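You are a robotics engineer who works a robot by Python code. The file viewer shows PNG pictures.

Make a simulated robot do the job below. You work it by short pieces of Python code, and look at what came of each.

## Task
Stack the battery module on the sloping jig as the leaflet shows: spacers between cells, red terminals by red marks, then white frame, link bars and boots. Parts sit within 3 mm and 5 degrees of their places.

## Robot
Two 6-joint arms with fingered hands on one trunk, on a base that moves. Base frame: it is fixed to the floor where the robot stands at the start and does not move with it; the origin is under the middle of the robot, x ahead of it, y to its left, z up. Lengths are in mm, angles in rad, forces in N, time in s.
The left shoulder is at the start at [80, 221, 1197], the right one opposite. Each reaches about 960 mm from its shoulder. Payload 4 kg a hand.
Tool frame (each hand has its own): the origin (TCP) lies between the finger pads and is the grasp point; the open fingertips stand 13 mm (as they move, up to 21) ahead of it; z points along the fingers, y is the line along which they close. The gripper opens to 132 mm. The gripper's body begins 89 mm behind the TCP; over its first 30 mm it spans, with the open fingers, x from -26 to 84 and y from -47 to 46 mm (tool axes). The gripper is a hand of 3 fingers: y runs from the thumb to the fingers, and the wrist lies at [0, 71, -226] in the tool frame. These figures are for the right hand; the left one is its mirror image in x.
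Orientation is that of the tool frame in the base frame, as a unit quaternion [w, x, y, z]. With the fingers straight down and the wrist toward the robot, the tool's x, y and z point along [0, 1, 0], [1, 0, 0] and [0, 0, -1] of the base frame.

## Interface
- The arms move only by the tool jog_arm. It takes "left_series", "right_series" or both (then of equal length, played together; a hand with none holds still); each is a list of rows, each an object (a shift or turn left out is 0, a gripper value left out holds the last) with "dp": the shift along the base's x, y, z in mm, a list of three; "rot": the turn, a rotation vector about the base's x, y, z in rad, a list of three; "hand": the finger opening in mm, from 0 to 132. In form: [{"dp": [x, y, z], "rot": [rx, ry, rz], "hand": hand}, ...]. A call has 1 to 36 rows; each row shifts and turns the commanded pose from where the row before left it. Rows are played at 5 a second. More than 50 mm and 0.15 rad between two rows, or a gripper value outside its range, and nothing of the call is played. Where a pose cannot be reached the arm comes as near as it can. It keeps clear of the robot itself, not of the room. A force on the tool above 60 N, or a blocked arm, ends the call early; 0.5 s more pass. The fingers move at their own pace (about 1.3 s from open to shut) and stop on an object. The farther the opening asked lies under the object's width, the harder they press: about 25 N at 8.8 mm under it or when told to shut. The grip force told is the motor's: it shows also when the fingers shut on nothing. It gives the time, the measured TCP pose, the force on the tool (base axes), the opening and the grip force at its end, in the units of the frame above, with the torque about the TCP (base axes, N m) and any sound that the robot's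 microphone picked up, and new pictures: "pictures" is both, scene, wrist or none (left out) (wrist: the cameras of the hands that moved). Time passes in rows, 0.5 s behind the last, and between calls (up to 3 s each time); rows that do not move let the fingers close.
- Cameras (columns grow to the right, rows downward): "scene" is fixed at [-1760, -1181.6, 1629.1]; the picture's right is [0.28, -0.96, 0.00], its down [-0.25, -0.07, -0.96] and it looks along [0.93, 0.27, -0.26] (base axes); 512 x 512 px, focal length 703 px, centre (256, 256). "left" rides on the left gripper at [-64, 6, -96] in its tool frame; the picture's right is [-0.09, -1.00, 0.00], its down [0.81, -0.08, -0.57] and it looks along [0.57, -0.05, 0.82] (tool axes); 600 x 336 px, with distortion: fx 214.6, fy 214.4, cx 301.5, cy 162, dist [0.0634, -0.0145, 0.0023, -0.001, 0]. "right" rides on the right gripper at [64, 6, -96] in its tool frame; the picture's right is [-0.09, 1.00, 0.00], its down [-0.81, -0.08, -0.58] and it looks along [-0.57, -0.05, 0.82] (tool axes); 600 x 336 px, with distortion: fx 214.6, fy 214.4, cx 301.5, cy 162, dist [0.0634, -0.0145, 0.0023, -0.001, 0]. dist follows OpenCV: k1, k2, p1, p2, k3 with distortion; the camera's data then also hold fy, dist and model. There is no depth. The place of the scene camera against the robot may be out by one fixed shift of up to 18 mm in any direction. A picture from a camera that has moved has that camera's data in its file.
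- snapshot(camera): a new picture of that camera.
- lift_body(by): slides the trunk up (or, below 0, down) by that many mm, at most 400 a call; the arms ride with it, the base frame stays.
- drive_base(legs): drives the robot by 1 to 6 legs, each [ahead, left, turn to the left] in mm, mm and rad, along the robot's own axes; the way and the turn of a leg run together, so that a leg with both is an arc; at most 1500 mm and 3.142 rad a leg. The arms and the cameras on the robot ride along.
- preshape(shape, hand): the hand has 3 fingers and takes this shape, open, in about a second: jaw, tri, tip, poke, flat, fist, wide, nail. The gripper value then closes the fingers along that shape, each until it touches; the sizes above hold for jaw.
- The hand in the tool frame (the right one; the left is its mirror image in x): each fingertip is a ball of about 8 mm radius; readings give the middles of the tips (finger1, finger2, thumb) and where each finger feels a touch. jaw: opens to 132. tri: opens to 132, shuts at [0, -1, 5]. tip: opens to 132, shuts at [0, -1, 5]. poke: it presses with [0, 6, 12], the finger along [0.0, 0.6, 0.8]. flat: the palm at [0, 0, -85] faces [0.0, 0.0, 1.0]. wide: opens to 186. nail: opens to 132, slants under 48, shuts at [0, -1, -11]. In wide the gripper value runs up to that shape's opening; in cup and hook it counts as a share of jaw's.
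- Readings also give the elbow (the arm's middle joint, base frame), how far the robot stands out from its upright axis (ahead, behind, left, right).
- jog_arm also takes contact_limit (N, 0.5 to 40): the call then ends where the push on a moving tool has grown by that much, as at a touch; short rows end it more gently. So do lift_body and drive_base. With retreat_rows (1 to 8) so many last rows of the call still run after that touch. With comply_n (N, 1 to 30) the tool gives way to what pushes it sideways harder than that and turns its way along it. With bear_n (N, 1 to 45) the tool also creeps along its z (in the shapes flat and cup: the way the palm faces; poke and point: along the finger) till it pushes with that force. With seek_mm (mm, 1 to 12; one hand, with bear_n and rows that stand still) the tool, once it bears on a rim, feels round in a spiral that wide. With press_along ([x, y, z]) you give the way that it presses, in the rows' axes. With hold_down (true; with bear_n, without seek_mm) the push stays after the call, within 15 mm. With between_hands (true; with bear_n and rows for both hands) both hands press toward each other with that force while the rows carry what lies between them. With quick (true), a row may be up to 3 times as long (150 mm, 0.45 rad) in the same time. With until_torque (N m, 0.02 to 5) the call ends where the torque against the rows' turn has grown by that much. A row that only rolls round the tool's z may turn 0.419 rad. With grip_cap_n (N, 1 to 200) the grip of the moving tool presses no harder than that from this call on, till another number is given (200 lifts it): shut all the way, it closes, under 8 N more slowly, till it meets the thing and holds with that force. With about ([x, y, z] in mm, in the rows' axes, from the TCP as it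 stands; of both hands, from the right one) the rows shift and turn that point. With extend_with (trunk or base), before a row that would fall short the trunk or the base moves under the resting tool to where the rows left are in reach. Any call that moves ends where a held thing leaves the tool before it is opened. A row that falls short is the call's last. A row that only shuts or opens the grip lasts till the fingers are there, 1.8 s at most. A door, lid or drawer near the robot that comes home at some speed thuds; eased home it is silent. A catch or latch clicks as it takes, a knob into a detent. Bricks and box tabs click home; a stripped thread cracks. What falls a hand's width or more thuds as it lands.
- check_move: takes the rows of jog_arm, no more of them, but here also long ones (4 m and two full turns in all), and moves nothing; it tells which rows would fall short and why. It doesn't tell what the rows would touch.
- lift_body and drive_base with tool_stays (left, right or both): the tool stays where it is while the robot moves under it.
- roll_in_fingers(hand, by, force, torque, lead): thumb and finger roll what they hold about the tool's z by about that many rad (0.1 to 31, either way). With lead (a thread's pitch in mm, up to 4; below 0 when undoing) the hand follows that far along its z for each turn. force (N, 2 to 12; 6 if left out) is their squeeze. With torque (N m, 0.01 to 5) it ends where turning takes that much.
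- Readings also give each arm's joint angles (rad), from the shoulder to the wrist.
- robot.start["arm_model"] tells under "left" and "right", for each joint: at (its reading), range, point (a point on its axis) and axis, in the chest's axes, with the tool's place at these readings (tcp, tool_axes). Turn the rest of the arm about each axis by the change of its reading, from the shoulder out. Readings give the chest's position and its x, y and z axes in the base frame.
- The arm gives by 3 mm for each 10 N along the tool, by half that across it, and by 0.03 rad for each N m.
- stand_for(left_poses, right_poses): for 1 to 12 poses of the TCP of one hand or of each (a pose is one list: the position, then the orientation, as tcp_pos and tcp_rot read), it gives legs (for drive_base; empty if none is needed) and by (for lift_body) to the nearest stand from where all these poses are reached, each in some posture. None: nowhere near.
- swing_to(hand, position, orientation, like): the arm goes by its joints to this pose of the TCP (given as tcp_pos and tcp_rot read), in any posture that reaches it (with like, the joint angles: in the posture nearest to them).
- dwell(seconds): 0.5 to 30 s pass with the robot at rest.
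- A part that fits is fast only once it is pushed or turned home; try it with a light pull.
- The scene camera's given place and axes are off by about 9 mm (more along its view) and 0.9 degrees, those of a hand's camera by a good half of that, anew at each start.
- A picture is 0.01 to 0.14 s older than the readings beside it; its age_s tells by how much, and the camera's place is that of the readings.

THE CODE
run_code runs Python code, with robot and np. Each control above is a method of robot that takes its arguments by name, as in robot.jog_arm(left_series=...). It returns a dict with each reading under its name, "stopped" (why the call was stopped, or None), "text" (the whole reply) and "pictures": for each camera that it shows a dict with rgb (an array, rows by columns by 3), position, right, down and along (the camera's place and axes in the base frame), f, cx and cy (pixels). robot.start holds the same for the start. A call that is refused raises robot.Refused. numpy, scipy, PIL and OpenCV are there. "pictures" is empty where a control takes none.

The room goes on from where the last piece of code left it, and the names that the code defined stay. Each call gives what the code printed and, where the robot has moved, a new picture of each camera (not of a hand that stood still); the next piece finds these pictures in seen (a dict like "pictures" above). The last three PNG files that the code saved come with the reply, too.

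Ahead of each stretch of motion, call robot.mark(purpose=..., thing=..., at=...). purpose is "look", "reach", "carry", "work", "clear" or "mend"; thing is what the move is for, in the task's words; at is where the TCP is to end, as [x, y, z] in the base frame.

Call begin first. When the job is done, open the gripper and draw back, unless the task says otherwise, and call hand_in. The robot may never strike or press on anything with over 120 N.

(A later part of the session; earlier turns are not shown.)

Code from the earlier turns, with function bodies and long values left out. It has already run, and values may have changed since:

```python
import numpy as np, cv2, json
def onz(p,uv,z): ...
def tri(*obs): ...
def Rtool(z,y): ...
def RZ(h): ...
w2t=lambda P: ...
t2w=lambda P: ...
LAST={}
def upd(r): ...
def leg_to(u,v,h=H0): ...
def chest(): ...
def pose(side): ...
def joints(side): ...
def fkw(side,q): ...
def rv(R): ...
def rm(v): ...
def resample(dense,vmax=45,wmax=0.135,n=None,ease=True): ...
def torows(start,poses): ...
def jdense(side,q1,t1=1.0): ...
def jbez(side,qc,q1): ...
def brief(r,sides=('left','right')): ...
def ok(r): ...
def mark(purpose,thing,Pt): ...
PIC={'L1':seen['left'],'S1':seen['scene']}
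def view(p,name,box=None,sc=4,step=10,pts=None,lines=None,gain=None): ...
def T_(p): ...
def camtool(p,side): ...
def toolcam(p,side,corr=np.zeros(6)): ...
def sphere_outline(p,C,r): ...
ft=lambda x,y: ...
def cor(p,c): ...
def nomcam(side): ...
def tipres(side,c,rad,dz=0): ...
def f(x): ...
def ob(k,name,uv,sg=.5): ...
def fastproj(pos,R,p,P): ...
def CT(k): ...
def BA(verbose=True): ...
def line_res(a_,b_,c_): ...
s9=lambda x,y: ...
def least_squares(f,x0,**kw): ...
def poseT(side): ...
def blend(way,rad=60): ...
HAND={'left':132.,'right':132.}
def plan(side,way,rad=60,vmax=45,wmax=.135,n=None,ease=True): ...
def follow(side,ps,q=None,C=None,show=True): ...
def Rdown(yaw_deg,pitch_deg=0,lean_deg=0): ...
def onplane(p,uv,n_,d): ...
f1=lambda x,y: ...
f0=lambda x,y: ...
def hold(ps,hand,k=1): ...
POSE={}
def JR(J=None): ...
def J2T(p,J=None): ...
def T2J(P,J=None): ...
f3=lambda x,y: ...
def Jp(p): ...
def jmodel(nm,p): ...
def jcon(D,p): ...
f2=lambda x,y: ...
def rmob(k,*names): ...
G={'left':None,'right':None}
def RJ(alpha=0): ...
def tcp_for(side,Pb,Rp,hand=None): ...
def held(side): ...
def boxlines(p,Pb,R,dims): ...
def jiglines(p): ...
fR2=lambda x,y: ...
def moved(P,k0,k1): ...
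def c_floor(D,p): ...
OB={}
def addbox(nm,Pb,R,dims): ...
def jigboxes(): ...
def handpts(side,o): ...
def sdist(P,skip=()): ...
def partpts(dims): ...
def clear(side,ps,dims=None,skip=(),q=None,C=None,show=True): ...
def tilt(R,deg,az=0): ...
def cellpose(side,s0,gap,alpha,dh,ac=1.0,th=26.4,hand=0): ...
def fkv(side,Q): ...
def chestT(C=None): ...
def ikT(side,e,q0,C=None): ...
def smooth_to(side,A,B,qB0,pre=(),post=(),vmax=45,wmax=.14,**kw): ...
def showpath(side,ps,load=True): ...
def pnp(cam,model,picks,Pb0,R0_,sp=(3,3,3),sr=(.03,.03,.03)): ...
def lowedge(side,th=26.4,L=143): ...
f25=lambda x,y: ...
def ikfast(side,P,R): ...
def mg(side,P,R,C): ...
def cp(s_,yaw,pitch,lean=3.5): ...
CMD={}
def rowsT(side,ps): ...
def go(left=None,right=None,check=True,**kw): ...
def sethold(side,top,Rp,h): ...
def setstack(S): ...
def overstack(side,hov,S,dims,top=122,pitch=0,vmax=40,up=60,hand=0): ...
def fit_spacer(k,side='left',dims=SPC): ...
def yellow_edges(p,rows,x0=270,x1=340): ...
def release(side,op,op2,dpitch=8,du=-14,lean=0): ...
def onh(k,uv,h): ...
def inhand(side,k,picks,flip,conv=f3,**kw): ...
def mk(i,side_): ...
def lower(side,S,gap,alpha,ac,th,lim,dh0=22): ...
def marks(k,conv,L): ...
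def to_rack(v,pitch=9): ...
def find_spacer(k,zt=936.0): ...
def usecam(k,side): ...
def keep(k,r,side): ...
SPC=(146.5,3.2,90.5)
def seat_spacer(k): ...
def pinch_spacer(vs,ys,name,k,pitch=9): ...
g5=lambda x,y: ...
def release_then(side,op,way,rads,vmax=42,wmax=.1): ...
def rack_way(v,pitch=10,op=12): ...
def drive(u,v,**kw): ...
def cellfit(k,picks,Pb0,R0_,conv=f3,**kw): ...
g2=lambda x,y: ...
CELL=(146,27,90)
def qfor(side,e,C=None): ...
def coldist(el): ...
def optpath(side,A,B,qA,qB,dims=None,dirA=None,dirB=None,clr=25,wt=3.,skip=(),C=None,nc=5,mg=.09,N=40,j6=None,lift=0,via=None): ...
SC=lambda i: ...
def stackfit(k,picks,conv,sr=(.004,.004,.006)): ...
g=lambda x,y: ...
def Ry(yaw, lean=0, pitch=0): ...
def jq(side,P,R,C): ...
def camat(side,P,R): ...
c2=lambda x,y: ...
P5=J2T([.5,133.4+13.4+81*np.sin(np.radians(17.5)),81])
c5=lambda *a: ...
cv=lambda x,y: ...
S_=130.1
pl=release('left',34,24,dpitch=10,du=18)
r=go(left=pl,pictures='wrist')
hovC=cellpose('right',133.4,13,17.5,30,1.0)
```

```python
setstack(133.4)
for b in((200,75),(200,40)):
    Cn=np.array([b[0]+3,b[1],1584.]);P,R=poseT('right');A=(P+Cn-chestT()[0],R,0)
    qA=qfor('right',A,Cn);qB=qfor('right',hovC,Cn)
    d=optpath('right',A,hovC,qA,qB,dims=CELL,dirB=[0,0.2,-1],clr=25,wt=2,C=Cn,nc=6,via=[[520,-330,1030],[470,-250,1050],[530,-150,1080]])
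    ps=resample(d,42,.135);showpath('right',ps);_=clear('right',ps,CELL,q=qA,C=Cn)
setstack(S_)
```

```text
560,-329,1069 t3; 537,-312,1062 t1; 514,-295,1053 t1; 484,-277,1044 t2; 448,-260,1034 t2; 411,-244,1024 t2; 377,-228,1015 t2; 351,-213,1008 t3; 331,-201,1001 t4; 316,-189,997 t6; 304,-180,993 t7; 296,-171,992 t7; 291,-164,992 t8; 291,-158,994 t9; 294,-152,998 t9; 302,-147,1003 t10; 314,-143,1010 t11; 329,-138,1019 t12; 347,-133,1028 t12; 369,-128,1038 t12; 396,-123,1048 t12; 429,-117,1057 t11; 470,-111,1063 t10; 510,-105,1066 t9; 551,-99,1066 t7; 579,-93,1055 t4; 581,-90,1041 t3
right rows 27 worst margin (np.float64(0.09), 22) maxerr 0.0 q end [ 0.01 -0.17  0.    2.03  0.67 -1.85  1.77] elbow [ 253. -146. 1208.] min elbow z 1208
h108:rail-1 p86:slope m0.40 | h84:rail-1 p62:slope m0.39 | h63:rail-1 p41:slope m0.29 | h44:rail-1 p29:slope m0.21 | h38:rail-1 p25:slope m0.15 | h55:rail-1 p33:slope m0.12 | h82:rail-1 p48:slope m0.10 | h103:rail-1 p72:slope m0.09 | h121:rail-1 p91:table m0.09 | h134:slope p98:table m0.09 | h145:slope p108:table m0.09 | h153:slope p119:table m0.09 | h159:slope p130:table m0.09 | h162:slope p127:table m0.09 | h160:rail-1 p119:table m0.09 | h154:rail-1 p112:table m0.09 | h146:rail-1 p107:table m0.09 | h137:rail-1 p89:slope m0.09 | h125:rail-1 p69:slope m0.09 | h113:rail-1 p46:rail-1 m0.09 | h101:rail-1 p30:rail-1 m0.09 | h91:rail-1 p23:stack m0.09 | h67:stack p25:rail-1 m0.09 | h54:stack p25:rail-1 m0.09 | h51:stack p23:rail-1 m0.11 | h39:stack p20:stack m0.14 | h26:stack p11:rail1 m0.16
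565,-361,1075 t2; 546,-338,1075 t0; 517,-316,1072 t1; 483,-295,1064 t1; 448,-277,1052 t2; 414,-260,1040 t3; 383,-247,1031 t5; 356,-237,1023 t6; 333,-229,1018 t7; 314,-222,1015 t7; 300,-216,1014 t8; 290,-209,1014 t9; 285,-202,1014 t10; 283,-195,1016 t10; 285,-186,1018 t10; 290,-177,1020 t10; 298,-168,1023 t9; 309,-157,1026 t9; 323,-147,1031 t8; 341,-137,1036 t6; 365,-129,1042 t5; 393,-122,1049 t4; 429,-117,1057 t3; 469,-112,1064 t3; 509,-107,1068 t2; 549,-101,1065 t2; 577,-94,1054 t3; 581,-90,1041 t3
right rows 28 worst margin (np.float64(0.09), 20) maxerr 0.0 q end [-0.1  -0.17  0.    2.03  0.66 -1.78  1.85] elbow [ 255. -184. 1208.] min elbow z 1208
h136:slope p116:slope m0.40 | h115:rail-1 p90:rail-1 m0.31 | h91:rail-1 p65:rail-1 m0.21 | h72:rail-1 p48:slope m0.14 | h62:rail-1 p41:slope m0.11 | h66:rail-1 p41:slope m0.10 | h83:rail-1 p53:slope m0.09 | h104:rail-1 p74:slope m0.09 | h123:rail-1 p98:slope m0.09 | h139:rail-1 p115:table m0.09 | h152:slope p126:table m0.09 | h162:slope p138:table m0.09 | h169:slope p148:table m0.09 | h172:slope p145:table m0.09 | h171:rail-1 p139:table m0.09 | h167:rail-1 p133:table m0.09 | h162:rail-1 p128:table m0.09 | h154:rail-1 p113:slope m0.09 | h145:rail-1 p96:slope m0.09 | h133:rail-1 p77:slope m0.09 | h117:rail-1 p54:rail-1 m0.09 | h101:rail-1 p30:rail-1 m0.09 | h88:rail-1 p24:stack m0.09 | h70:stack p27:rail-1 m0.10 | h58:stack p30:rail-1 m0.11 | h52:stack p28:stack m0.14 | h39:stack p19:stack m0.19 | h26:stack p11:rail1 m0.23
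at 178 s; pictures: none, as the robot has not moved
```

```python
mark('reach','spacer',poseT('left')[0]+[-225,185,0])
r=drive(200,70);print(chestT()[0])
Bs=(np.array([556.7,345.3-1.2,964]),Rdown(.3,10),12)
P,R=poseT('left')
pl=smooth_to('left',(P,R,HAND['left']),Bs,qfor('left',Bs),dirB=[0,0.05,-1],clr=25,wt=.3,nc=4,via=[[470,260,1040],[545,335,1010]],vmax=42,wmax=.11)
showpath('left',pl,False);_=clear('left',pl)
setstack(133.4)
P,R=poseT('right');pr_all=smooth_to('right',(P,R,0),hovC,qfor('right',hovC),dims=CELL,dirB=[0,0.2,-1],clr=27,wt=2,nc=6,via=[[520,-330,1030],[470,-250,1050],[530,-150,1080]],vmax=42,wmax=.135)
showpath('right',pr_all);_=clear('right',pr_all,CELL);setstack(S_)
```

```text
left T [ 372.7  138.8 1064.3] z [0.206, 0.069, -0.976] y [-0.02, 0.998, 0.066] F [-1.3 -0.8 -0.5] open 22.9 grip 0.0 q [-1.15 -0.81  0.    2.46  0.1  -1.    2.63] touch None
right T [ 576.6 -347.7 1072.1] z [0.103, 0.01, -0.995] y [-0.094, 0.996, 0.001] F [-0.6 -0.4 -8.3] open 21.9 grip 24.9 q [ 0.45 -0.22  0.    2.16 -0.54 -1.48 -2.15] touch [[12.4, 14.1, 4.8], [-12.6, 13.6, 4.8], [0.5, -14.5, 4.3]]
t 180.3 base [200.2, -69.2, -0.653] chest [201.4, -75.3, 1582.5] stopped None
  >> stops so far: 1
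[ 205.65   62.76 1582.5 ]
386,150,1058 t11; 415,174,1046 t10; 441,201,1033 t8; 466,228,1021 t7; 491,257,1010 t6; 514,286,998 t6; 537,316,986 t7; 552,338,974 t9; 556,344,964 t10
left rows 9 worst margin (np.float64(0.11), 0) maxerr 0.0 q end [ 0.51 -0.3   0.    1.9   0.7  -1.79  1.09] elbow [ 218.  247. 1213.] min elbow z 1213
h152:stack m0.11 | h138:stack m0.16 | h134:stack m0.22 | h120:s2 m0.29 | h89:s2 m0.32 | h62:s2 m0.25 | h38:s2 m0.20 | h25:s2 m0.19 | h16:s2 m0.22
573,-346,1071 t4; 576,-350,1076 t6; 567,-345,1080 t8; 534,-321,1078 t7; 498,-299,1077 t6; 461,-280,1080 t6; 436,-261,1087 t8; 443,-251,1089 t12; 456,-242,1090 t17; 470,-234,1091 t21; 483,-228,1093 t25; 494,-221,1095 t29; 503,-216,1097 t32; 508,-210,1098 t35; 512,-205,1099 t36; 513,-200,1100 t37; 512,-195,1100 t37; 509,-190,1099 t37; 505,-184,1097 t36; 500,-178,1095 t34; 493,-171,1092 t31; 486,-163,1089 t28; 478,-154,1086 t24; 471,-144,1083 t20; 464,-134,1081 t16; 462,-123,1078 t11; 471,-111,1074 t6; 508,-102,1068 t3; 549,-97,1063 t4; 578,-94,1054 t4; 581,-90,1041 t3
right rows 31 worst margin (np.float64(0.07), 19) maxerr 0.0 q end [-0.03 -0.18  0.    2.04  0.67 -1.83  1.8 ] elbow [ 254. -159. 1207.] min elbow z 1207
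h122:slope p104:rail1 m0.41 | h128:slope p102:slope m0.41 | h126:slope p89:rail-1 m0.38 | h100:rail-1 p60:rail-1 m0.30 | h83:rail-1 p49:slope m0.24 | h82:rail-1 p50:rail-1 m0.17 | h91:rail-1 p50:rail-1 m0.11 | h91:rail-1 p35:rail-1 m0.09 | h88:rail-1 p24:rail-1 m0.08 | h87:rail-1 p20:rail-1 m0.08 | h82:rail-1 p18:rail-1 m0.08 | h79:rail-1 p26:rail-1 m0.08 | h79:rail-1 p39:rail-1 m0.08 | h80:rail-1 p51:rail-1 m0.08 | h82:rail-1 p54:slope m0.08 | h83:rail-1 p53:slope m0.07 | h86:rail-1 p51:slope m0.07 | h88:rail-1 p42:rail-1 m0.07 | h90:rail-1 p29:rail-1 m0.07 | h91:rail-1 p17:rail-1 m0.07 | h94:rail-1 p14:rail-1 m0.07 | h95:rail-1 p19:rail-1 m0.08 | h94:rail-1 p23:rail-1 m0.08 | h95:rail-1 p29:rail-1 m0.09 | h95:stack p35:rail-1 m0.09 | h87:stack p37:rail-1 m0.09 | h74:stack p36:stack m0.10 | h55:stack p29:stack m0.11 | h48:stack p26:stack m0.13 | h38:stack p20:rail-1 m0.15 | h26:stack p11:rail1 m0.18
at 180 s; pictures: scene, right, left
```

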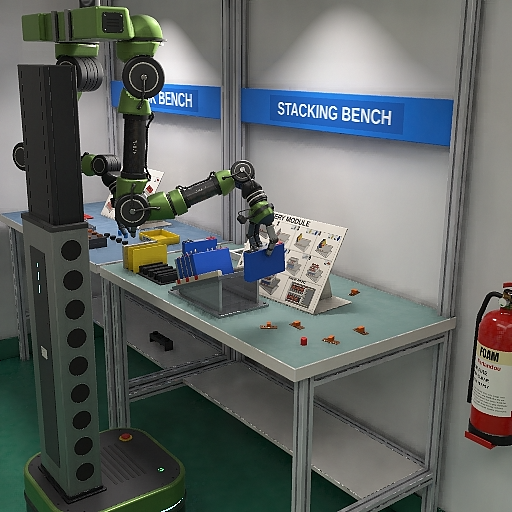

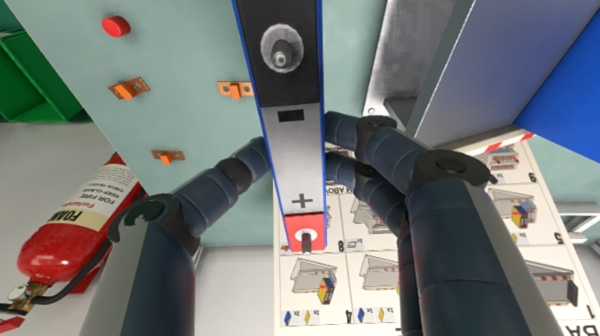

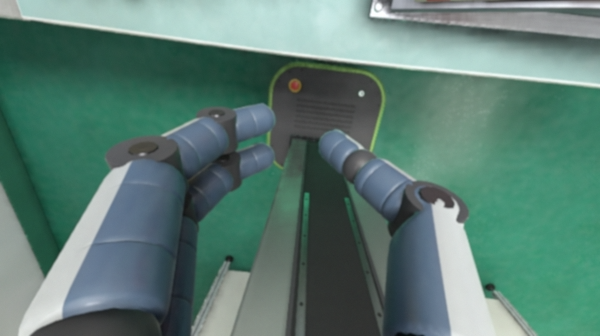

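```python
keep('R20',r,'right');setstack(133.4)
P,R=poseT('right');pr_all=smooth_to('right',(P,R,0),hovC,qfor('right',hovC),dims=CELL,dirB=[0,0.2,-1],clr=30,wt=2,nc=6,via=[[440,-285,1050],[330,-215,1015],[320,-150,1020],[450,-112,1063]],vmax=42,wmax=.135)
showpath('right',pr_all);_=clear('right',pr_all,CELL);setstack(S_)
```

```text
Traceback (most recent call last):
  File "code124", line 1, in <module>
    keep('R20',r,'right');setstack(133.4)
    ~~~~^^^^^^^^^^^^^^^^^
  File "code64", line 8, in keep
    def keep(k,r,side): PIC[k]=r['pictures'][side];usecam(k,side);return k
                               ~~~~~~~~~~~~~^^^^^^
KeyError: 'right'
at 180 s; pictures: none, as the robot has not moved
```

```python
s_r=robot.snapshot(camera='right');keep('R20',s_r,'right');setstack(133.4)
P,R=poseT('right');pr_all=smooth_to('right',(P,R,0),hovC,qfor('right',hovC),dims=CELL,dirB=[0,0.2,-1],clr=30,wt=2,nc=6,via=[[440,-285,1050],[330,-215,1015],[320,-150,1020],[450,-112,1063]],vmax=42,wmax=.135)
showpath('right',pr_all);_=clear('right',pr_all,CELL);setstack(S_)
```

```text
563,-339,1070 t3; 538,-323,1063 t1; 511,-306,1055 t0; 484,-289,1045 t1; 456,-273,1032 t1; 426,-258,1017 t1; 397,-245,1004 t2; 369,-233,993 t3; 345,-221,986 t4; 325,-209,983 t5; 309,-197,981 t6; 298,-186,982 t6; 291,-175,985 t7; 288,-165,989 t8; 290,-157,994 t8; 295,-151,999 t9; 305,-146,1006 t9; 318,-142,1014 t10; 333,-139,1023 t10; 352,-136,1032 t10; 374,-131,1042 t10; 401,-126,1053 t9; 435,-118,1063 t9; 474,-111,1069 t8; 514,-105,1072 t7; 554,-99,1069 t5; 579,-94,1054 t4; 581,-90,1041 t3
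right rows 28 worst margin (np.float64(0.09), 22) maxerr 0.0 q end [-0.03 -0.18  0.    2.04  0.67 -1.83  1.8 ] elbow [ 254. -159. 1207.] min elbow z 1207
h117:slope p95:slope m0.40 | h93:rail-1 p72:slope m0.37 | h72:rail-1 p52:slope m0.30 | h53:rail-1 p37:slope m0.22 | h42:rail-1 p31:slope m0.16 | h42:rail-1 p32:slope m0.13 | h58:rail-1 p42:slope m0.11 | h80:slope p61:slope m0.10 | h100:slope p74:table m0.09 | h119:slope p83:table m0.09 | h134:slope p97:table m0.09 | h147:slope p112:table m0.09 | h155:slope p125:table m0.09 | h161:slope p129:table m0.09 | h162:slope p123:table m0.09 | h159:rail-1 p117:table m0.09 | h152:rail-1 p112:table m0.09 | h144:rail-1 p102:slope m0.09 | h134:rail-1 p82:slope m0.09 | h122:rail-1 p63:slope m0.09 | h110:rail-1 p41:rail-1 m0.09 | h100:rail-1 p28:rail-1 m0.09 | h92:rail-1 p30:stack m0.09 | h69:stack p30:rail-1 m0.09 | h59:stack p30:stack m0.10 | h55:stack p26:rail-1 m0.12 | h39:stack p19:stack m0.15 | h26:stack p11:rail1 m0.18
at 180 s; pictures: none, as the robot has not moved
```

```python
mark('reach','spacer',pl[-1][0])
r=go(left=pl,pictures='wrist');keep('L38',r,'left');vs,ys=find_spacer('L38');view(PIC['L38'],'a.png',(150,0,450,336),3,20)
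```

```text
left T [553.3 346.  962.1] z [0.179, 0.0, -0.984] y [-0.008, 1.0, -0.001] F [-0.4 -0.4 -0.5] open 11.8 grip 0.1 q [ 0.5  -0.3   0.    1.9   0.7  -1.78  1.09] touch None
t 183.4 base [200.1, -68.7, -0.653] chest [200.2, -69.7, 1582.9] stopped None
  >> left joints allow a turn about the tool's z of: [0.349, -0.698]
  >> stops so far: 1
  err left [-3.4  1.9 -1.9] [-0.06 -0.3   0.19]
spacer v 346.4 yaw 0.39 width px [7.6 7.7 8.4 8.6 9.  8.8 8.3 8.5 8.6 8.3 7.9 4.7 4.6 4.7 5.  5.3]
at 183 s; pictures: scene, right, left, a.png
```

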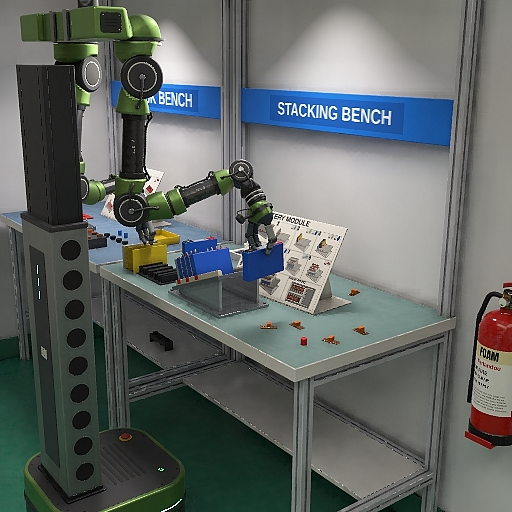

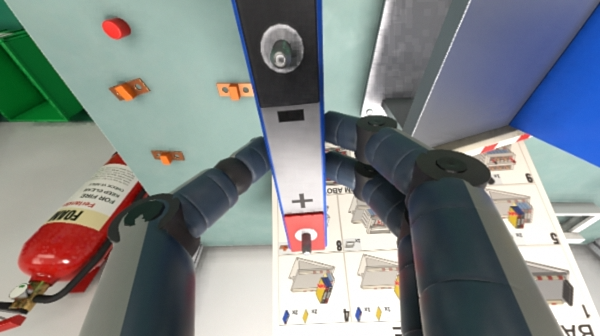

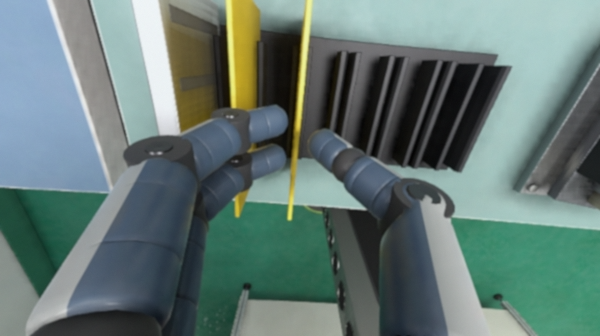

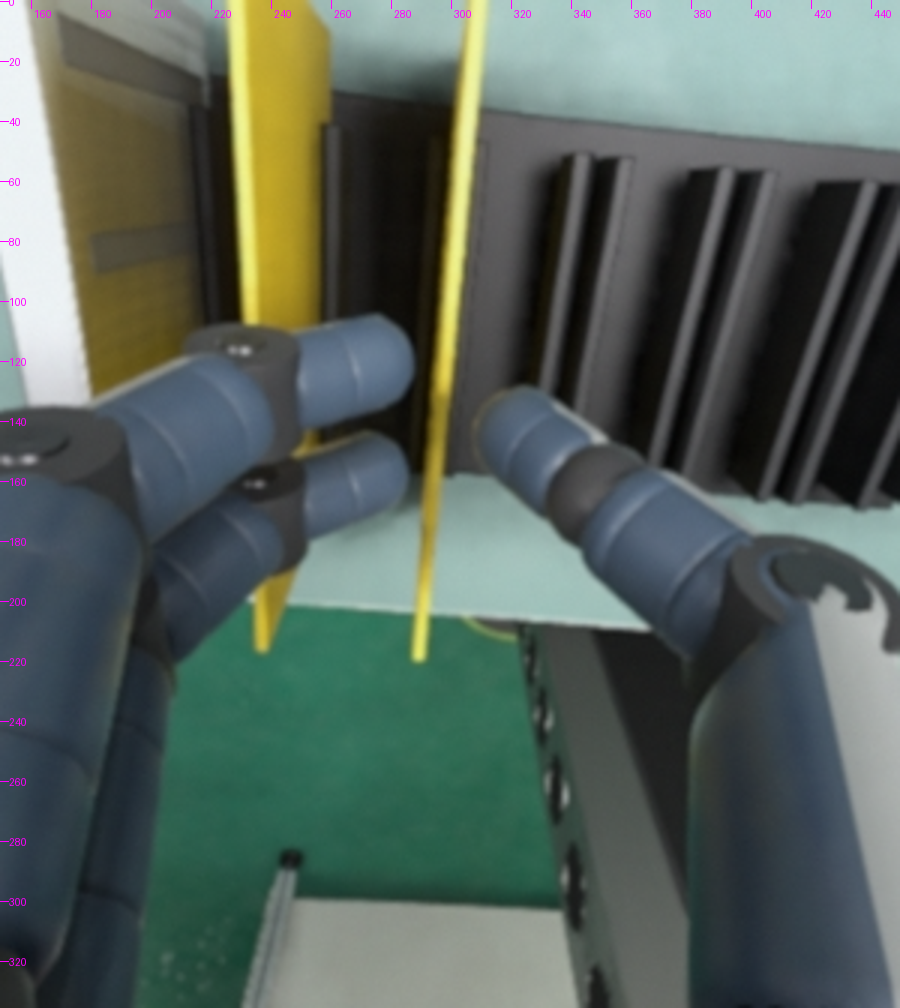

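```python
r=pinch_spacer(vs,ys,'spacer','L39')
view(PIC['L39'],'a.png',(150,0,450,336),3,20)
good=ok(r) and r['left_touch'] is not None and LAST['left_opening']<3
print(good)
OB.pop('s2');hov=cellpose('left',S_,13,17.3,30,1.0,3.2)
pl=overstack('left',hov,S_,SPC,top=126,pitch=4,up=70,vmax=38);showpath('left',pl);_=clear('left',pl,SPC)
```

```text
left T [557.5 345.6 931.8] z [0.153, 0.003, -0.988] y [-0.001, 1.0, 0.003] F [0.7 0.6 0. ] open 0.4 grip 24.4 q [ 0.48 -0.28  0.    1.79  0.68 -1.72  1.06] touch [[-12.2, 2.0, 3.9], [10.2, 0.2, 4.9], [-0.3, -1.8, 2.8]]
t 185.5 base [200.1, -68.7, -0.653] chest [200.6, -69.8, 1582.9] stopped None
  >> left joints allow a turn about the tool's z of: [0.698, -0.873]
  >> stops so far: 1
  err left [0.7 0.4 0.3] [ 0.19  0.22 -0.35]
[556.89 345.03 932.44] [[-12.2, 7.4, 4.0], [12.0, 7.3, 5.5], [-0.6, -7.9, 3.4]]
near end [478.32 344.33 936.2 ] far [616.62 345.47 936.2 ]
[15.91 -5.04 85.17]
True
556,345,950 t3; 556,343,987 t3; 558,318,1012 t3; 560,284,1025 t3; 562,249,1038 t4; 564,215,1051 t4; 566,180,1062 t5; 570,144,1072 t5; 574,109,1080 t5; 576,73,1089 t5; 577,38,1099 t5; 577,2,1109 t5; 578,-32,1119 t4; 579,-67,1116 t4; 581,-73,1080 t3; 582,-76,1053 t3; 582,-77,1040 t3
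left rows 17 worst margin (np.float64(0.16), 1) maxerr 0.0 q end [-0.83  0.05  0.    1.78  0.38 -1.22  2.33] elbow [ 318.  245. 1211.] min elbow z 1207
h17:s1 p22:table m0.24 | h46:s1 p41:s1 m0.16 | h80:s1 p67:s1 m0.18 | h113:s1 p94:table m0.25 | h145:s1 p106:table m0.33 | h144:stack p118:table m0.36 | h126:studs p101:stack m0.34 | h109:studs p68:stack m0.34 | h97:studs p40:stack m0.35 | h92:studs p22:studs m0.38 | h89:studs p19:studs m0.40 | h87:studs p16:studs m0.44 | h91:studs p17:studs m0.49 | h91:studs p31:stack m0.58 | h60:studs p23:stack m0.64 | h37:stack p16:stack m0.66 | h26:stack p11:rail1 m0.68
at 186 s; pictures: scene, left, a.png
```

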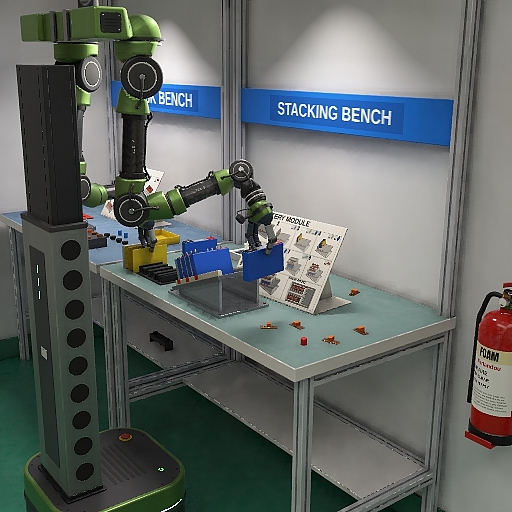

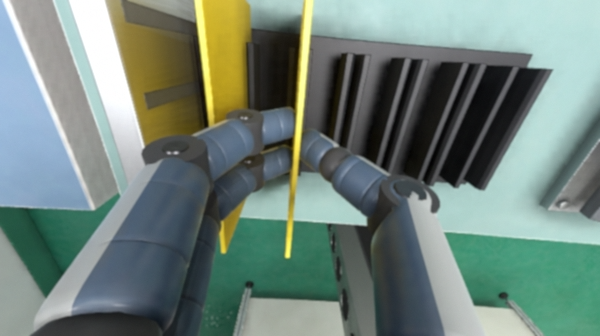

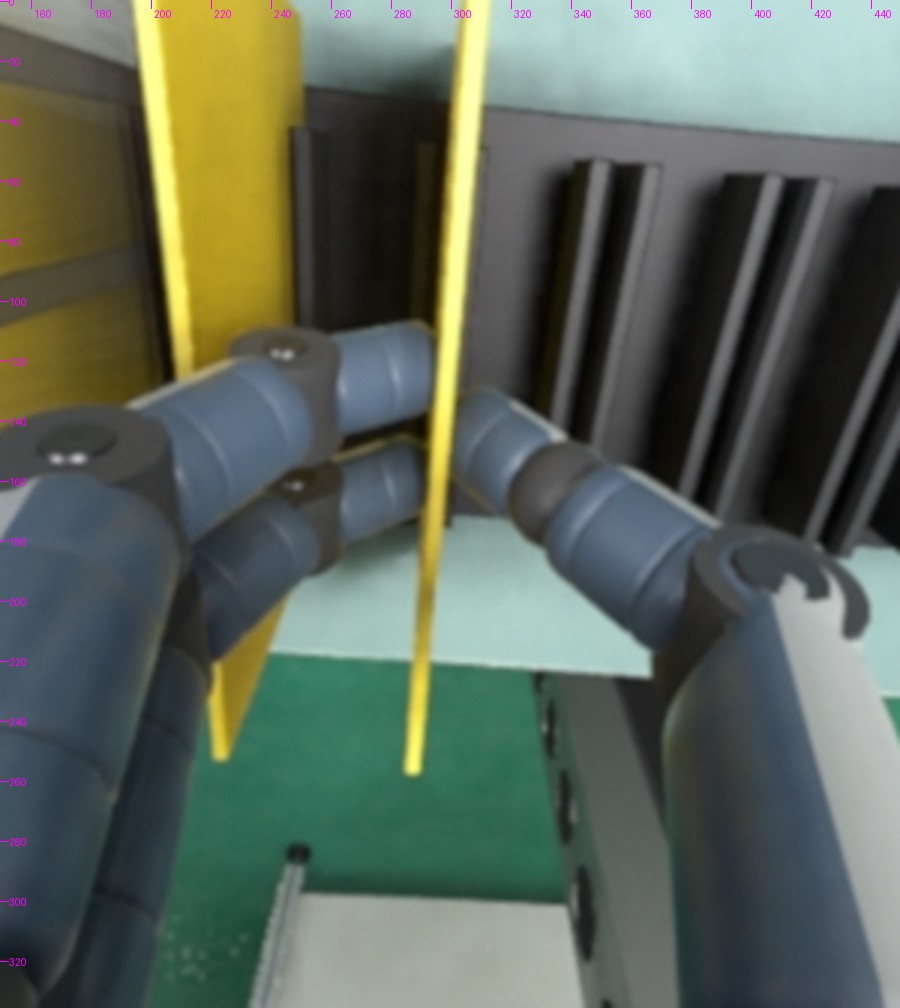

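```python
def vend(k,c0,c1,r0,r1):
    im=PIC[k]['rgb'].astype(float);y=((im[...,0]+im[...,1])/2-im[...,2])[r0:r1,c0:c1].max(1);h=(y[3]+y[-1])/2;j=np.nonzero(y>h)[0].max();return r0+j+(y[j]-h)/(y[j]-y[j+1])
v38=vend('L38',283,296,205,235);v39=vend('L39',281,294,240,275);print(v38,v39)
print(onz(CT('L38'),(289,v38),936.2),onz(CT('L39'),(287,v39),936.2),tri((CT('L38'),(289,v38)),(CT('L39'),(287,v39))))
print('s1',onz(CT('L38'),(236.7,vend('L38',230,243,205,235)),936.2),onz(CT('L39'),(223.2,vend('L39',219,230,235,270)),936.2))
for k in('L9','L10','L11','L16','L17','L18','L19','L24','L25','L26'): print(k,POSE[k][0].round(1) if k in POSE else None)
mark('carry','spacer',pl[-1][0])
r=go(left=pl,pictures='wrist');keep('L40',r,'left');fit_spacer('L40');view(PIC['L40'],'a.png',(110,0,450,336),3.5,20)
```

```text
219.8230769230769 257.64375
[481.87 345.67 936.2 ] [478.21 344.34 936.2 ] (array([490.36, 345.3 , 946.41]), [0.7, 0.7])
s1 [481.94 385.71 936.2 ] [479.71 386.09 936.2 ]
L9 [554.8 228.2 932. ]
L10 [ 580.3    7.6 1008.8]
L11 [577.5   6.2 974.6]
L16 [579.   -5.2 990.9]
L17 [579.2  -7.9 981.7]
L18 [579.7  -9.7 980.2]
L19 [ 566.5   11.8 1045.5]
L24 [557.2 306.1 966.2]
L25 [555.3 303.8 929.2]
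L26 [ 807.3  163.5 1001.8]
left T [ 584.3  -79.8 1040.9] z [0.16, -0.005, -0.987] y [0.0, 1.0, -0.005] F [ 1.   0.2 -1.5] open 0.4 grip 25.1 q [-0.84  0.05  0.    1.78  0.37 -1.22  2.33] touch [[-11.6, 2.0, 4.2], [10.8, 2.0, 3.7], [0.4, -1.6, 2.5]]
t 190.2 base [200.1, -68.7, -0.653] chest [200.6, -71.0, 1583.8] stopped None
  >> left joints allow a turn about the tool's z of: [1.222, -0.524]
  >> stops so far: 1
  err left [ 1.6 -2.3  0.5] [-0.14 -0.28  0.05]
spacer: shift 0.9 tilt -1.1 yaw -0.9 dth -0.1 rms 0.22
[15.9  -5.71 85.12]
at 190 s; pictures: scene, left, a.png
```

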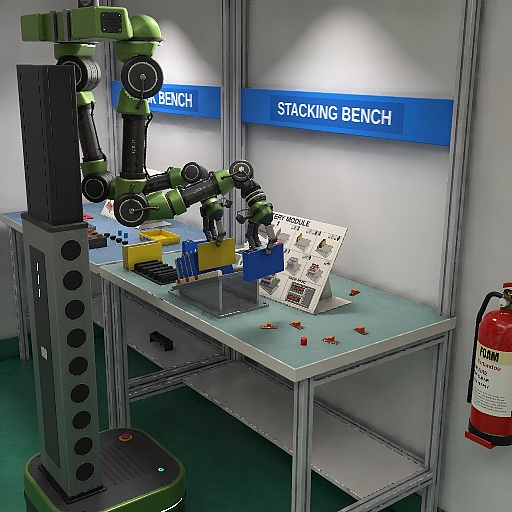

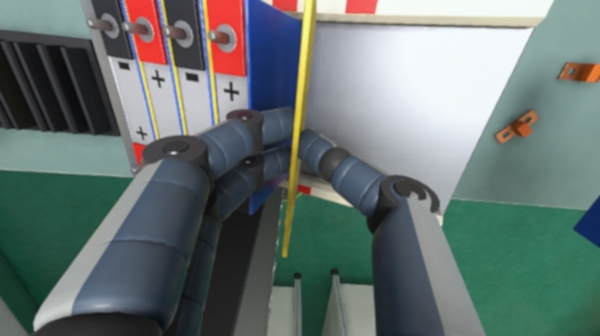

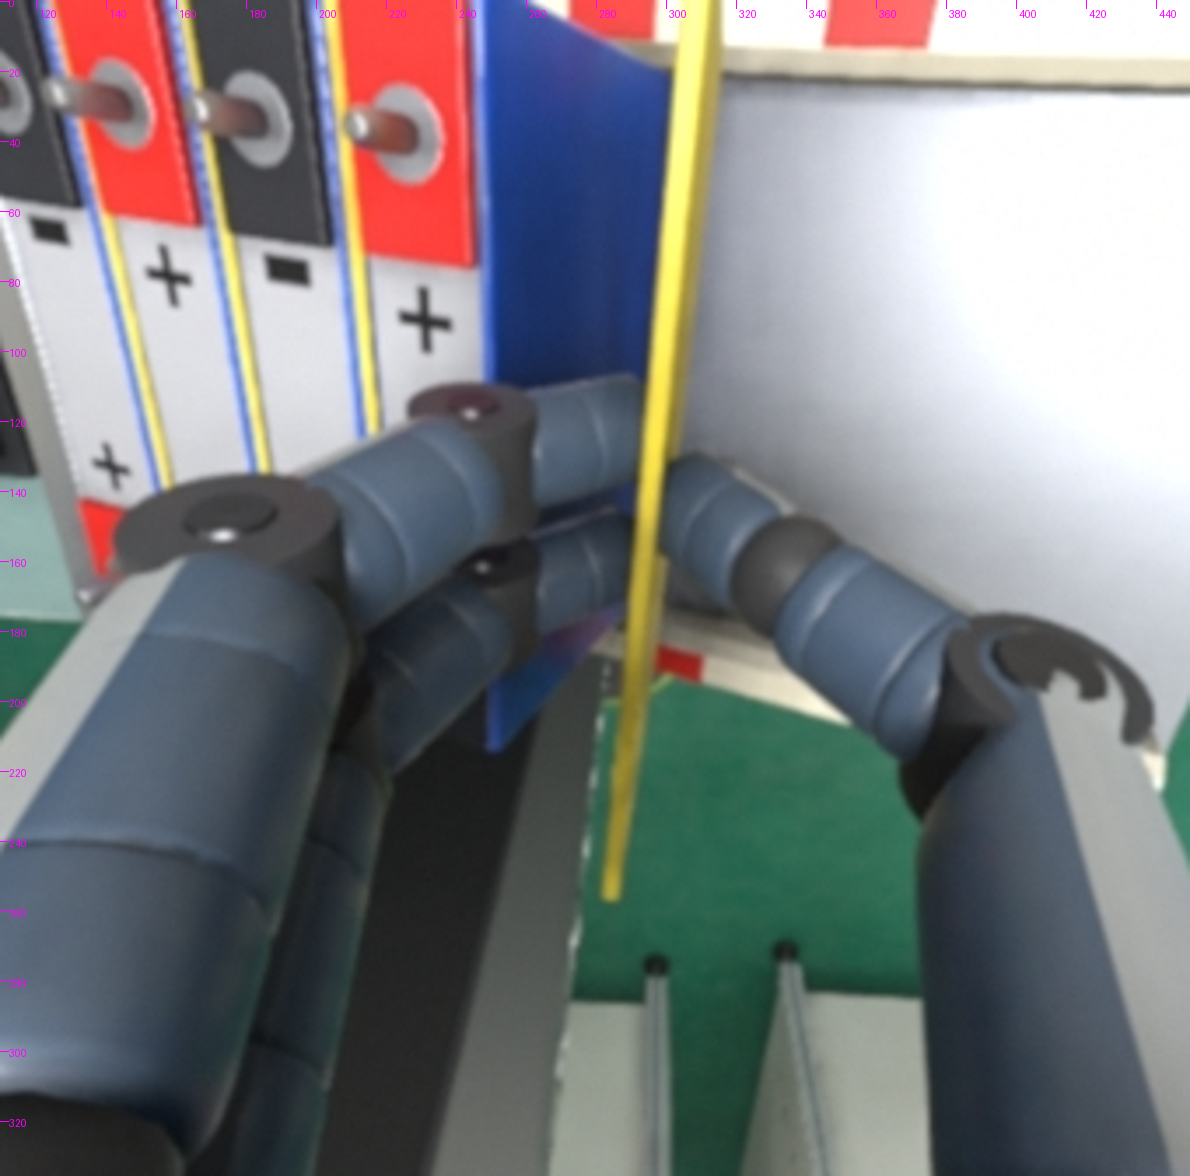

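```python
cv=lambda x,y:(x/3.5+109.5,y/3.5-.5)
c_=stackfit('L40',{'1minus':(49,231),'1plus':(111,466),'2pr':(122,104),'2plus':(169,276),'3pb':(256,119),'3minus':(287,270),'4pr':(406,134),'4plus':(425,319)},cv)
lowedge('left',3.2,146.5)
CMD.pop('left',None);Sx=S_+c_[1];ac=c_[0]+.2;h0=c_[2]
ps=plan('left',[cellpose('left',Sx,3.5,17.3,22+h0,ac,3.2),cellpose('left',Sx,2,17.3,8+h0,ac,3.2),cellpose('left',Sx,1.5,17.3,-5.5+h0,ac,3.2)],6,4,.03,ease=False)
assert abs(c_).max()<4
mark('carry','spacer',ps[-1][0])
r=go(left=ps,contact_limit=7,comply_n=1.5,pictures='wrist');keep('L41',r,'left');lowedge('left',3.2,146.5)
view(PIC['L41'],'a.png',(110,0,450,336),3.5,20)
```

```text
pnp shift [-0.72  0.82 -0.64] rot deg [-0.04 -0.1   0.2 ] rms px 0.26
stack top offset (across, s, h) [-0.02 -0.83 -0.57]
foot corners (near-down, near-up, far-down, far-up) [[-71.5, 144.1, 30.1], [-71.6, 147.2, 29.2], [75.0, 146.2, 30.0], [74.9, 149.3, 29.1]] alpha 16.3
left T [ 581.5  -79.2 1005.4] z [0.156, 0.013, -0.988] y [-0.008, 1.0, 0.012] F [-0.6  0.7  5. ] open 1.8 grip 25.7 q [-0.85  0.05  0.    1.69  0.37 -1.13  2.31] touch [[-12.6, 2.0, 4.0], [12.6, 2.0, 4.0], [-0.1, -0.6, 2.8]]
t 192.8 base [200.1, -68.7, -0.653] chest [200.1, -70.5, 1585.1] stopped None
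  >> left joints allow a turn about the tool's z of: [1.396, -0.524]
  >> stops so far: 1
foot corners (near-down, near-up, far-down, far-up) [[-74.8, 133.1, -1.4], [-74.8, 136.1, -2.3], [71.7, 133.9, -1.2], [71.7, 137.0, -2.2]] alpha 17.0
at 193 s; pictures: scene, left, a.png
```

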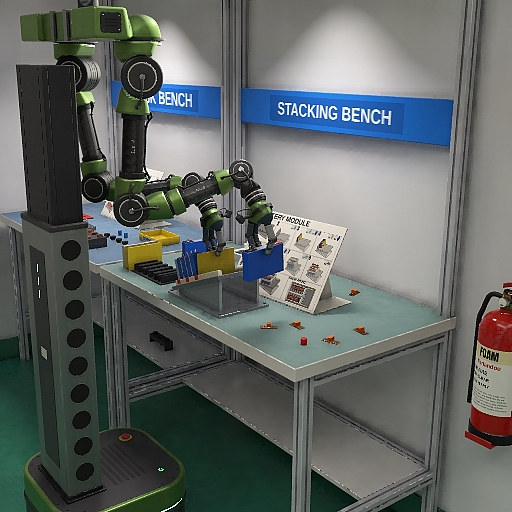

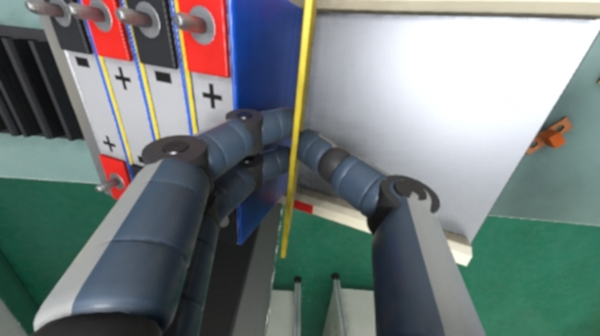

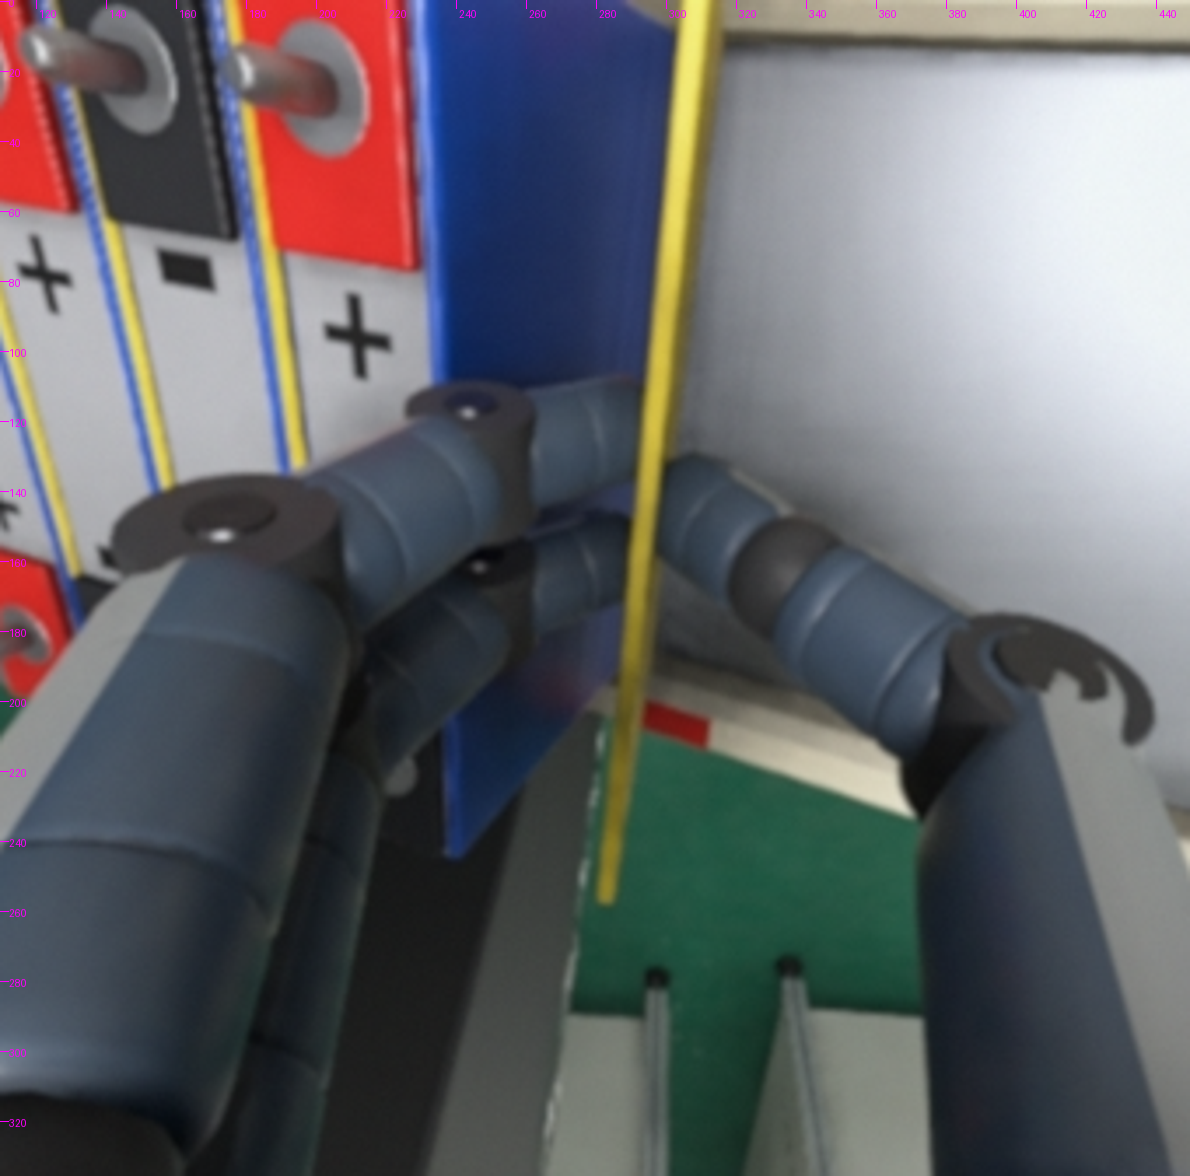

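```python
S_=133.3
P,R=poseT('left');M=JR();P1=P+M@[0,-2.4,.9];up=R@G['left'][1][:,2];CMD.pop('left',None)
a_=resample(blend([(P1,R,10),(P1+up*7+M@[0,0,4],R,10),(P1+up*8+M@[0,0,24],R,10)],8),12,.08,ease=False)
pl=[(P1,R,0),(P1,R,10),(P1,R,10)]+a_+resample(blend([a_[-1],(P1+M@[-6,4,70],tilt(R,4),10)]+rack_way(385.8),[25,60,25]),42,.1)
setstack(S_);showpath('left',pl,False);_=clear('left',pl)
print(len(pl),len(pr_all))
mark('carry','cell',pr_all[-1][0])
r=go(left=pl,right=pr_all,pictures='wrist');keep('L42',r,'left');keep('R21',r,'right');vs,ys=find_spacer('L42');view(PIC['R21'],'a.png',(150,0,490,336),3.5,20)
```

```text
579,-77,1006 t9; 579,-77,1006 t9; 579,-77,1006 t9; 579,-75,1017 t9; 579,-72,1027 t9; 579,-68,1037 t9; 576,-62,1056 t11; 571,-29,1069 t13; 568,10,1062 t13; 565,50,1056 t14; 562,90,1049 t14; 559,129,1043 t14; 558,169,1036 t14; 557,209,1029 t14; 557,249,1022 t14; 557,289,1016 t13; 557,328,1009 t13; 556,368,1001 t13; 556,383,978 t12; 556,384,964 t11
left rows 20 worst margin (np.float64(0.12), 17) maxerr 0.0 q end [ 0.62 -0.25  0.    1.85  0.68 -1.85  0.99] elbow [ 235.  255. 1212.] min elbow z 1209
h-1:stack m0.69 | h-2:stack m0.69 | h-2:stack m0.69 | h4:stack m0.68 | h8:stack m0.68 | h16:stack m0.67 | h29:studs m0.66 | h42:studs m0.58 | h44:studs m0.51 | h52:studs m0.46 | h60:studs m0.42 | h75:studs m0.40 | h100:stack m0.40 | h126:stack m0.41 | h133:s1 m0.39 | h100:s1 m0.29 | h69:s1 m0.20 | h50:s1 m0.12 | h28:s1 m0.13 | h16:s1 m0.16
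20 28
left T [559.8 385.4 959.3] z [0.184, 0.004, -0.983] y [-0.01, 1.0, 0.003] F [ 0.1 -0.2  0.2] open 12.7 grip 0.1 q [ 0.61 -0.24  0.    1.84  0.68 -1.84  1.  ] touch None
right T [ 583.4  -90.8 1043.1] z [-0.046, -0.058, -0.997] y [0.01, -0.998, 0.058] F [ 0.5  1.  -7.4] open 22.5 grip 24.9 q [-0.01 -0.17  0.    2.04  0.67 -1.84  1.79] touch [[11.9, 12.9, 4.2], [-12.1, 12.5, 3.6], [0.4, -14.3, 3.7]]
t 199.7 base [200.1, -68.7, -0.653] chest [201.9, -69.6, 1584.4] stopped None
  >> left joints allow a turn about the tool's z of: [0.349, -1.222]
  >> right joints allow a turn about the tool's z of: [1.222, -0.175]
  >> stops so far: 1
  err left [ 3.1  0.8 -4.7] [0.14 0.4  0.28]
  err right [2.1 0.  1.5] [0.04 0.16 0.14]
spacer v 385.5 yaw 0.32 width px [7.1 7.  7.3 7.5 7.5 7.8 8.1 7.8 8.  7.9 7.2 4.5 4.4 4.6 4.6 4.7]
at 200 s; pictures: scene, right, left, a.png
```

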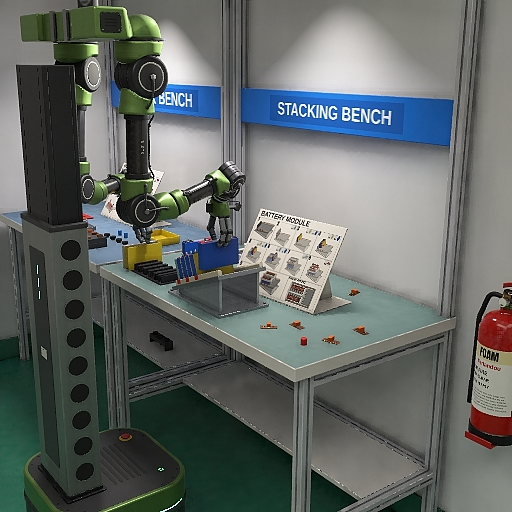

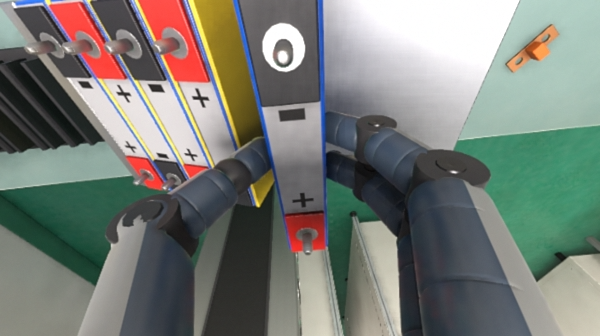

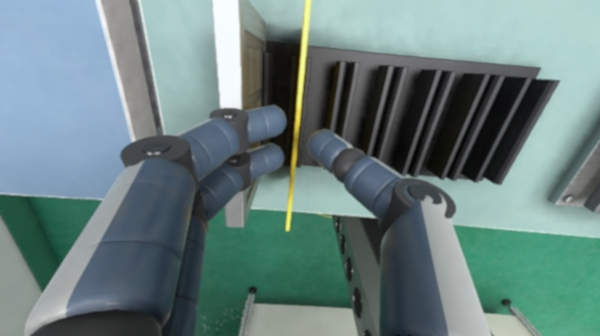

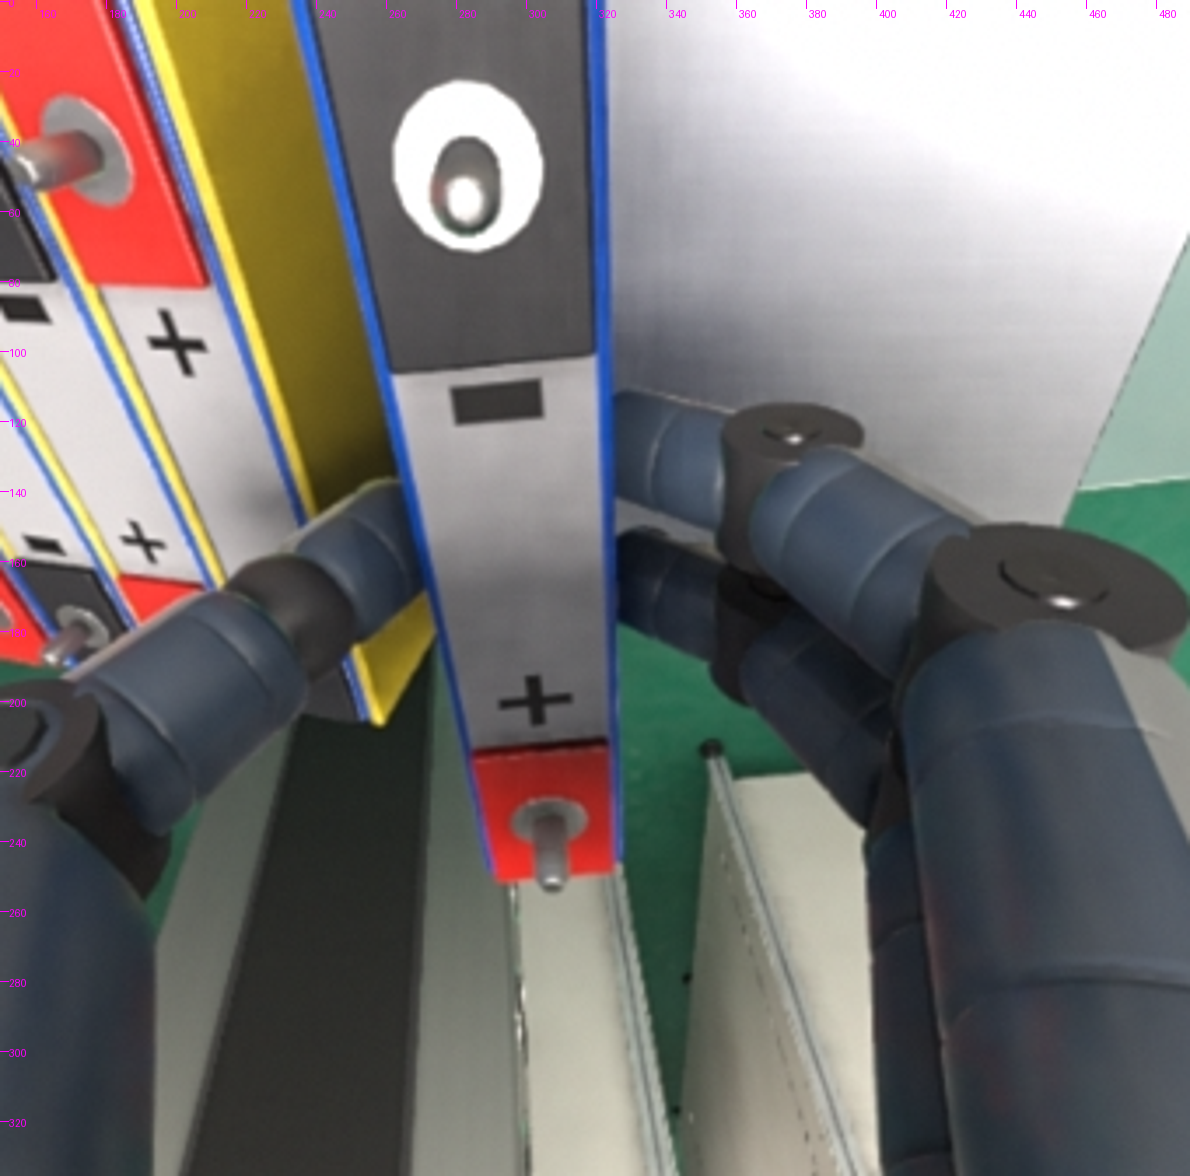

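```python
cv=lambda x,y:(x/3.5+149.5,y/3.5-.5)
inhand('right','R21',{'pb':(468,166),'sb':(464,201),'bir':(392,373),'bil':(594,353),'minus':(497,402),'plus':(536,700),'rir':(473,757),'ril':(608,746),'pr':(549,818),'sr':(552,882)},True,cv)
c_=stackfit('R21',{'4pr':(87,151),'4plus':(177,342),'3minus':(24,309),'3plus':(143,541),'2minus':(44,545),'2pb':(80,627),'4ril':(92,282),'4rir':(205,286)},cv)
lowedge('right',26.4,146)
CMD.pop('right',None);Sx=S_+c_[1];ac=c_[0]+.5;h0=c_[2]
ps=plan('right',[cellpose('right',Sx,3.5,17.5,22+h0,ac),cellpose('right',Sx,1.5,17.5,8+h0,ac),cellpose('right',Sx,1.2,17.5,-6+h0,ac)],6,4,.03,ease=False);_=clear('right',ps,(146,26.4,90),skip=('slope','rail1','rail-1'))
```

```text
pnp shift [ 0.37 -0.41 -1.79] rot deg [-0.98  0.42  0.19] rms px 0.37
in tool [ 2.7  -2.34 81.29] top [-1.87 -0.39 -8.57]
pnp shift [-0.73  2.91  0.06] rot deg [0.04 0.18 0.49] rms px 0.59
stack top offset (across, s, h) [ 0.59 -2.91 -0.02]
foot corners (near-down, near-up, far-down, far-up) [[-69.0, 143.0, 38.2], [-68.8, 168.1, 29.8], [77.0, 142.3, 39.3], [77.1, 167.3, 30.9]] alpha 18.5
right rows 11 worst margin (np.float64(0.18), 0) maxerr 0.0 q end [-0.03 -0.18  0.    1.93  0.63 -1.74  1.73] elbow [ 250. -154. 1209.] min elbow z 1209
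h22:stack p7:stack m0.18 | h19:stack p4:stack m0.20 | h15:stack p2:stack m0.21 | h12:stack p1:stack m0.22 | h9:stack p-0:stack m0.23 | h7:stack p-1:stack m0.23 | h6:stack p-1:stack m0.24 | h4:stack p-1:stack m0.25 | h3:stack p-2:stack m0.25 | h1:stack p-2:stack m0.26 | h0:stack p-2:stack m0.26
at 200 s; pictures: none, as the robot has not moved
```

```python
ps=plan('right',[cellpose('right',Sx,4,17.5,22+h0,ac),cellpose('right',Sx,2.3,17.5,8+h0,ac),cellpose('right',Sx,2,17.5,-6+h0,ac)],6,4,.03,ease=False)
mark('carry','cell',ps[-1][0])
r=go(right=ps,contact_limit=10,comply_n=2,pictures='wrist');keep('R22',r,'right');lowedge('right',26.4,146)
view(PIC['R22'],'a.png',(90,0,430,336),3.5,20)
```

```text
right T [ 581.4  -90.2 1013.1] z [-0.05, -0.076, -0.996] y [0.002, -0.997, 0.076] F [-2.7  1.1 -3.8] open 23.6 grip 24.3 q [-0.02 -0.18  0.    1.97  0.64 -1.77  1.75] touch [[10.3, 13.1, 4.4], [-11.9, 13.3, 3.4], [-0.5, -14.3, 3.4]]
t 202.5 base [200.1, -68.7, -0.653] chest [202.0, -69.6, 1584.3] stopped stopped in row 11 (right hand): the force on the tool changed by as much as was asked; the commanded pose now lies on the row's line, as far along as the tool got
  >> right joints allow a turn about the tool's z of: [1.222, -0.349]
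  >> stops so far: 1
  >> stopped in row 11 (right hand): the force on the tool changed by as much as was asked; the commanded pose now lies on the row's line, as far along as the tool got
foot corners (near-down, near-up, far-down, far-up) [[-72.2, 135.6, 11.6], [-72.2, 160.8, 3.7], [73.8, 135.6, 11.0], [73.8, 160.8, 3.1]] alpha 17.5
at 203 s; pictures: scene, right, a.png
```

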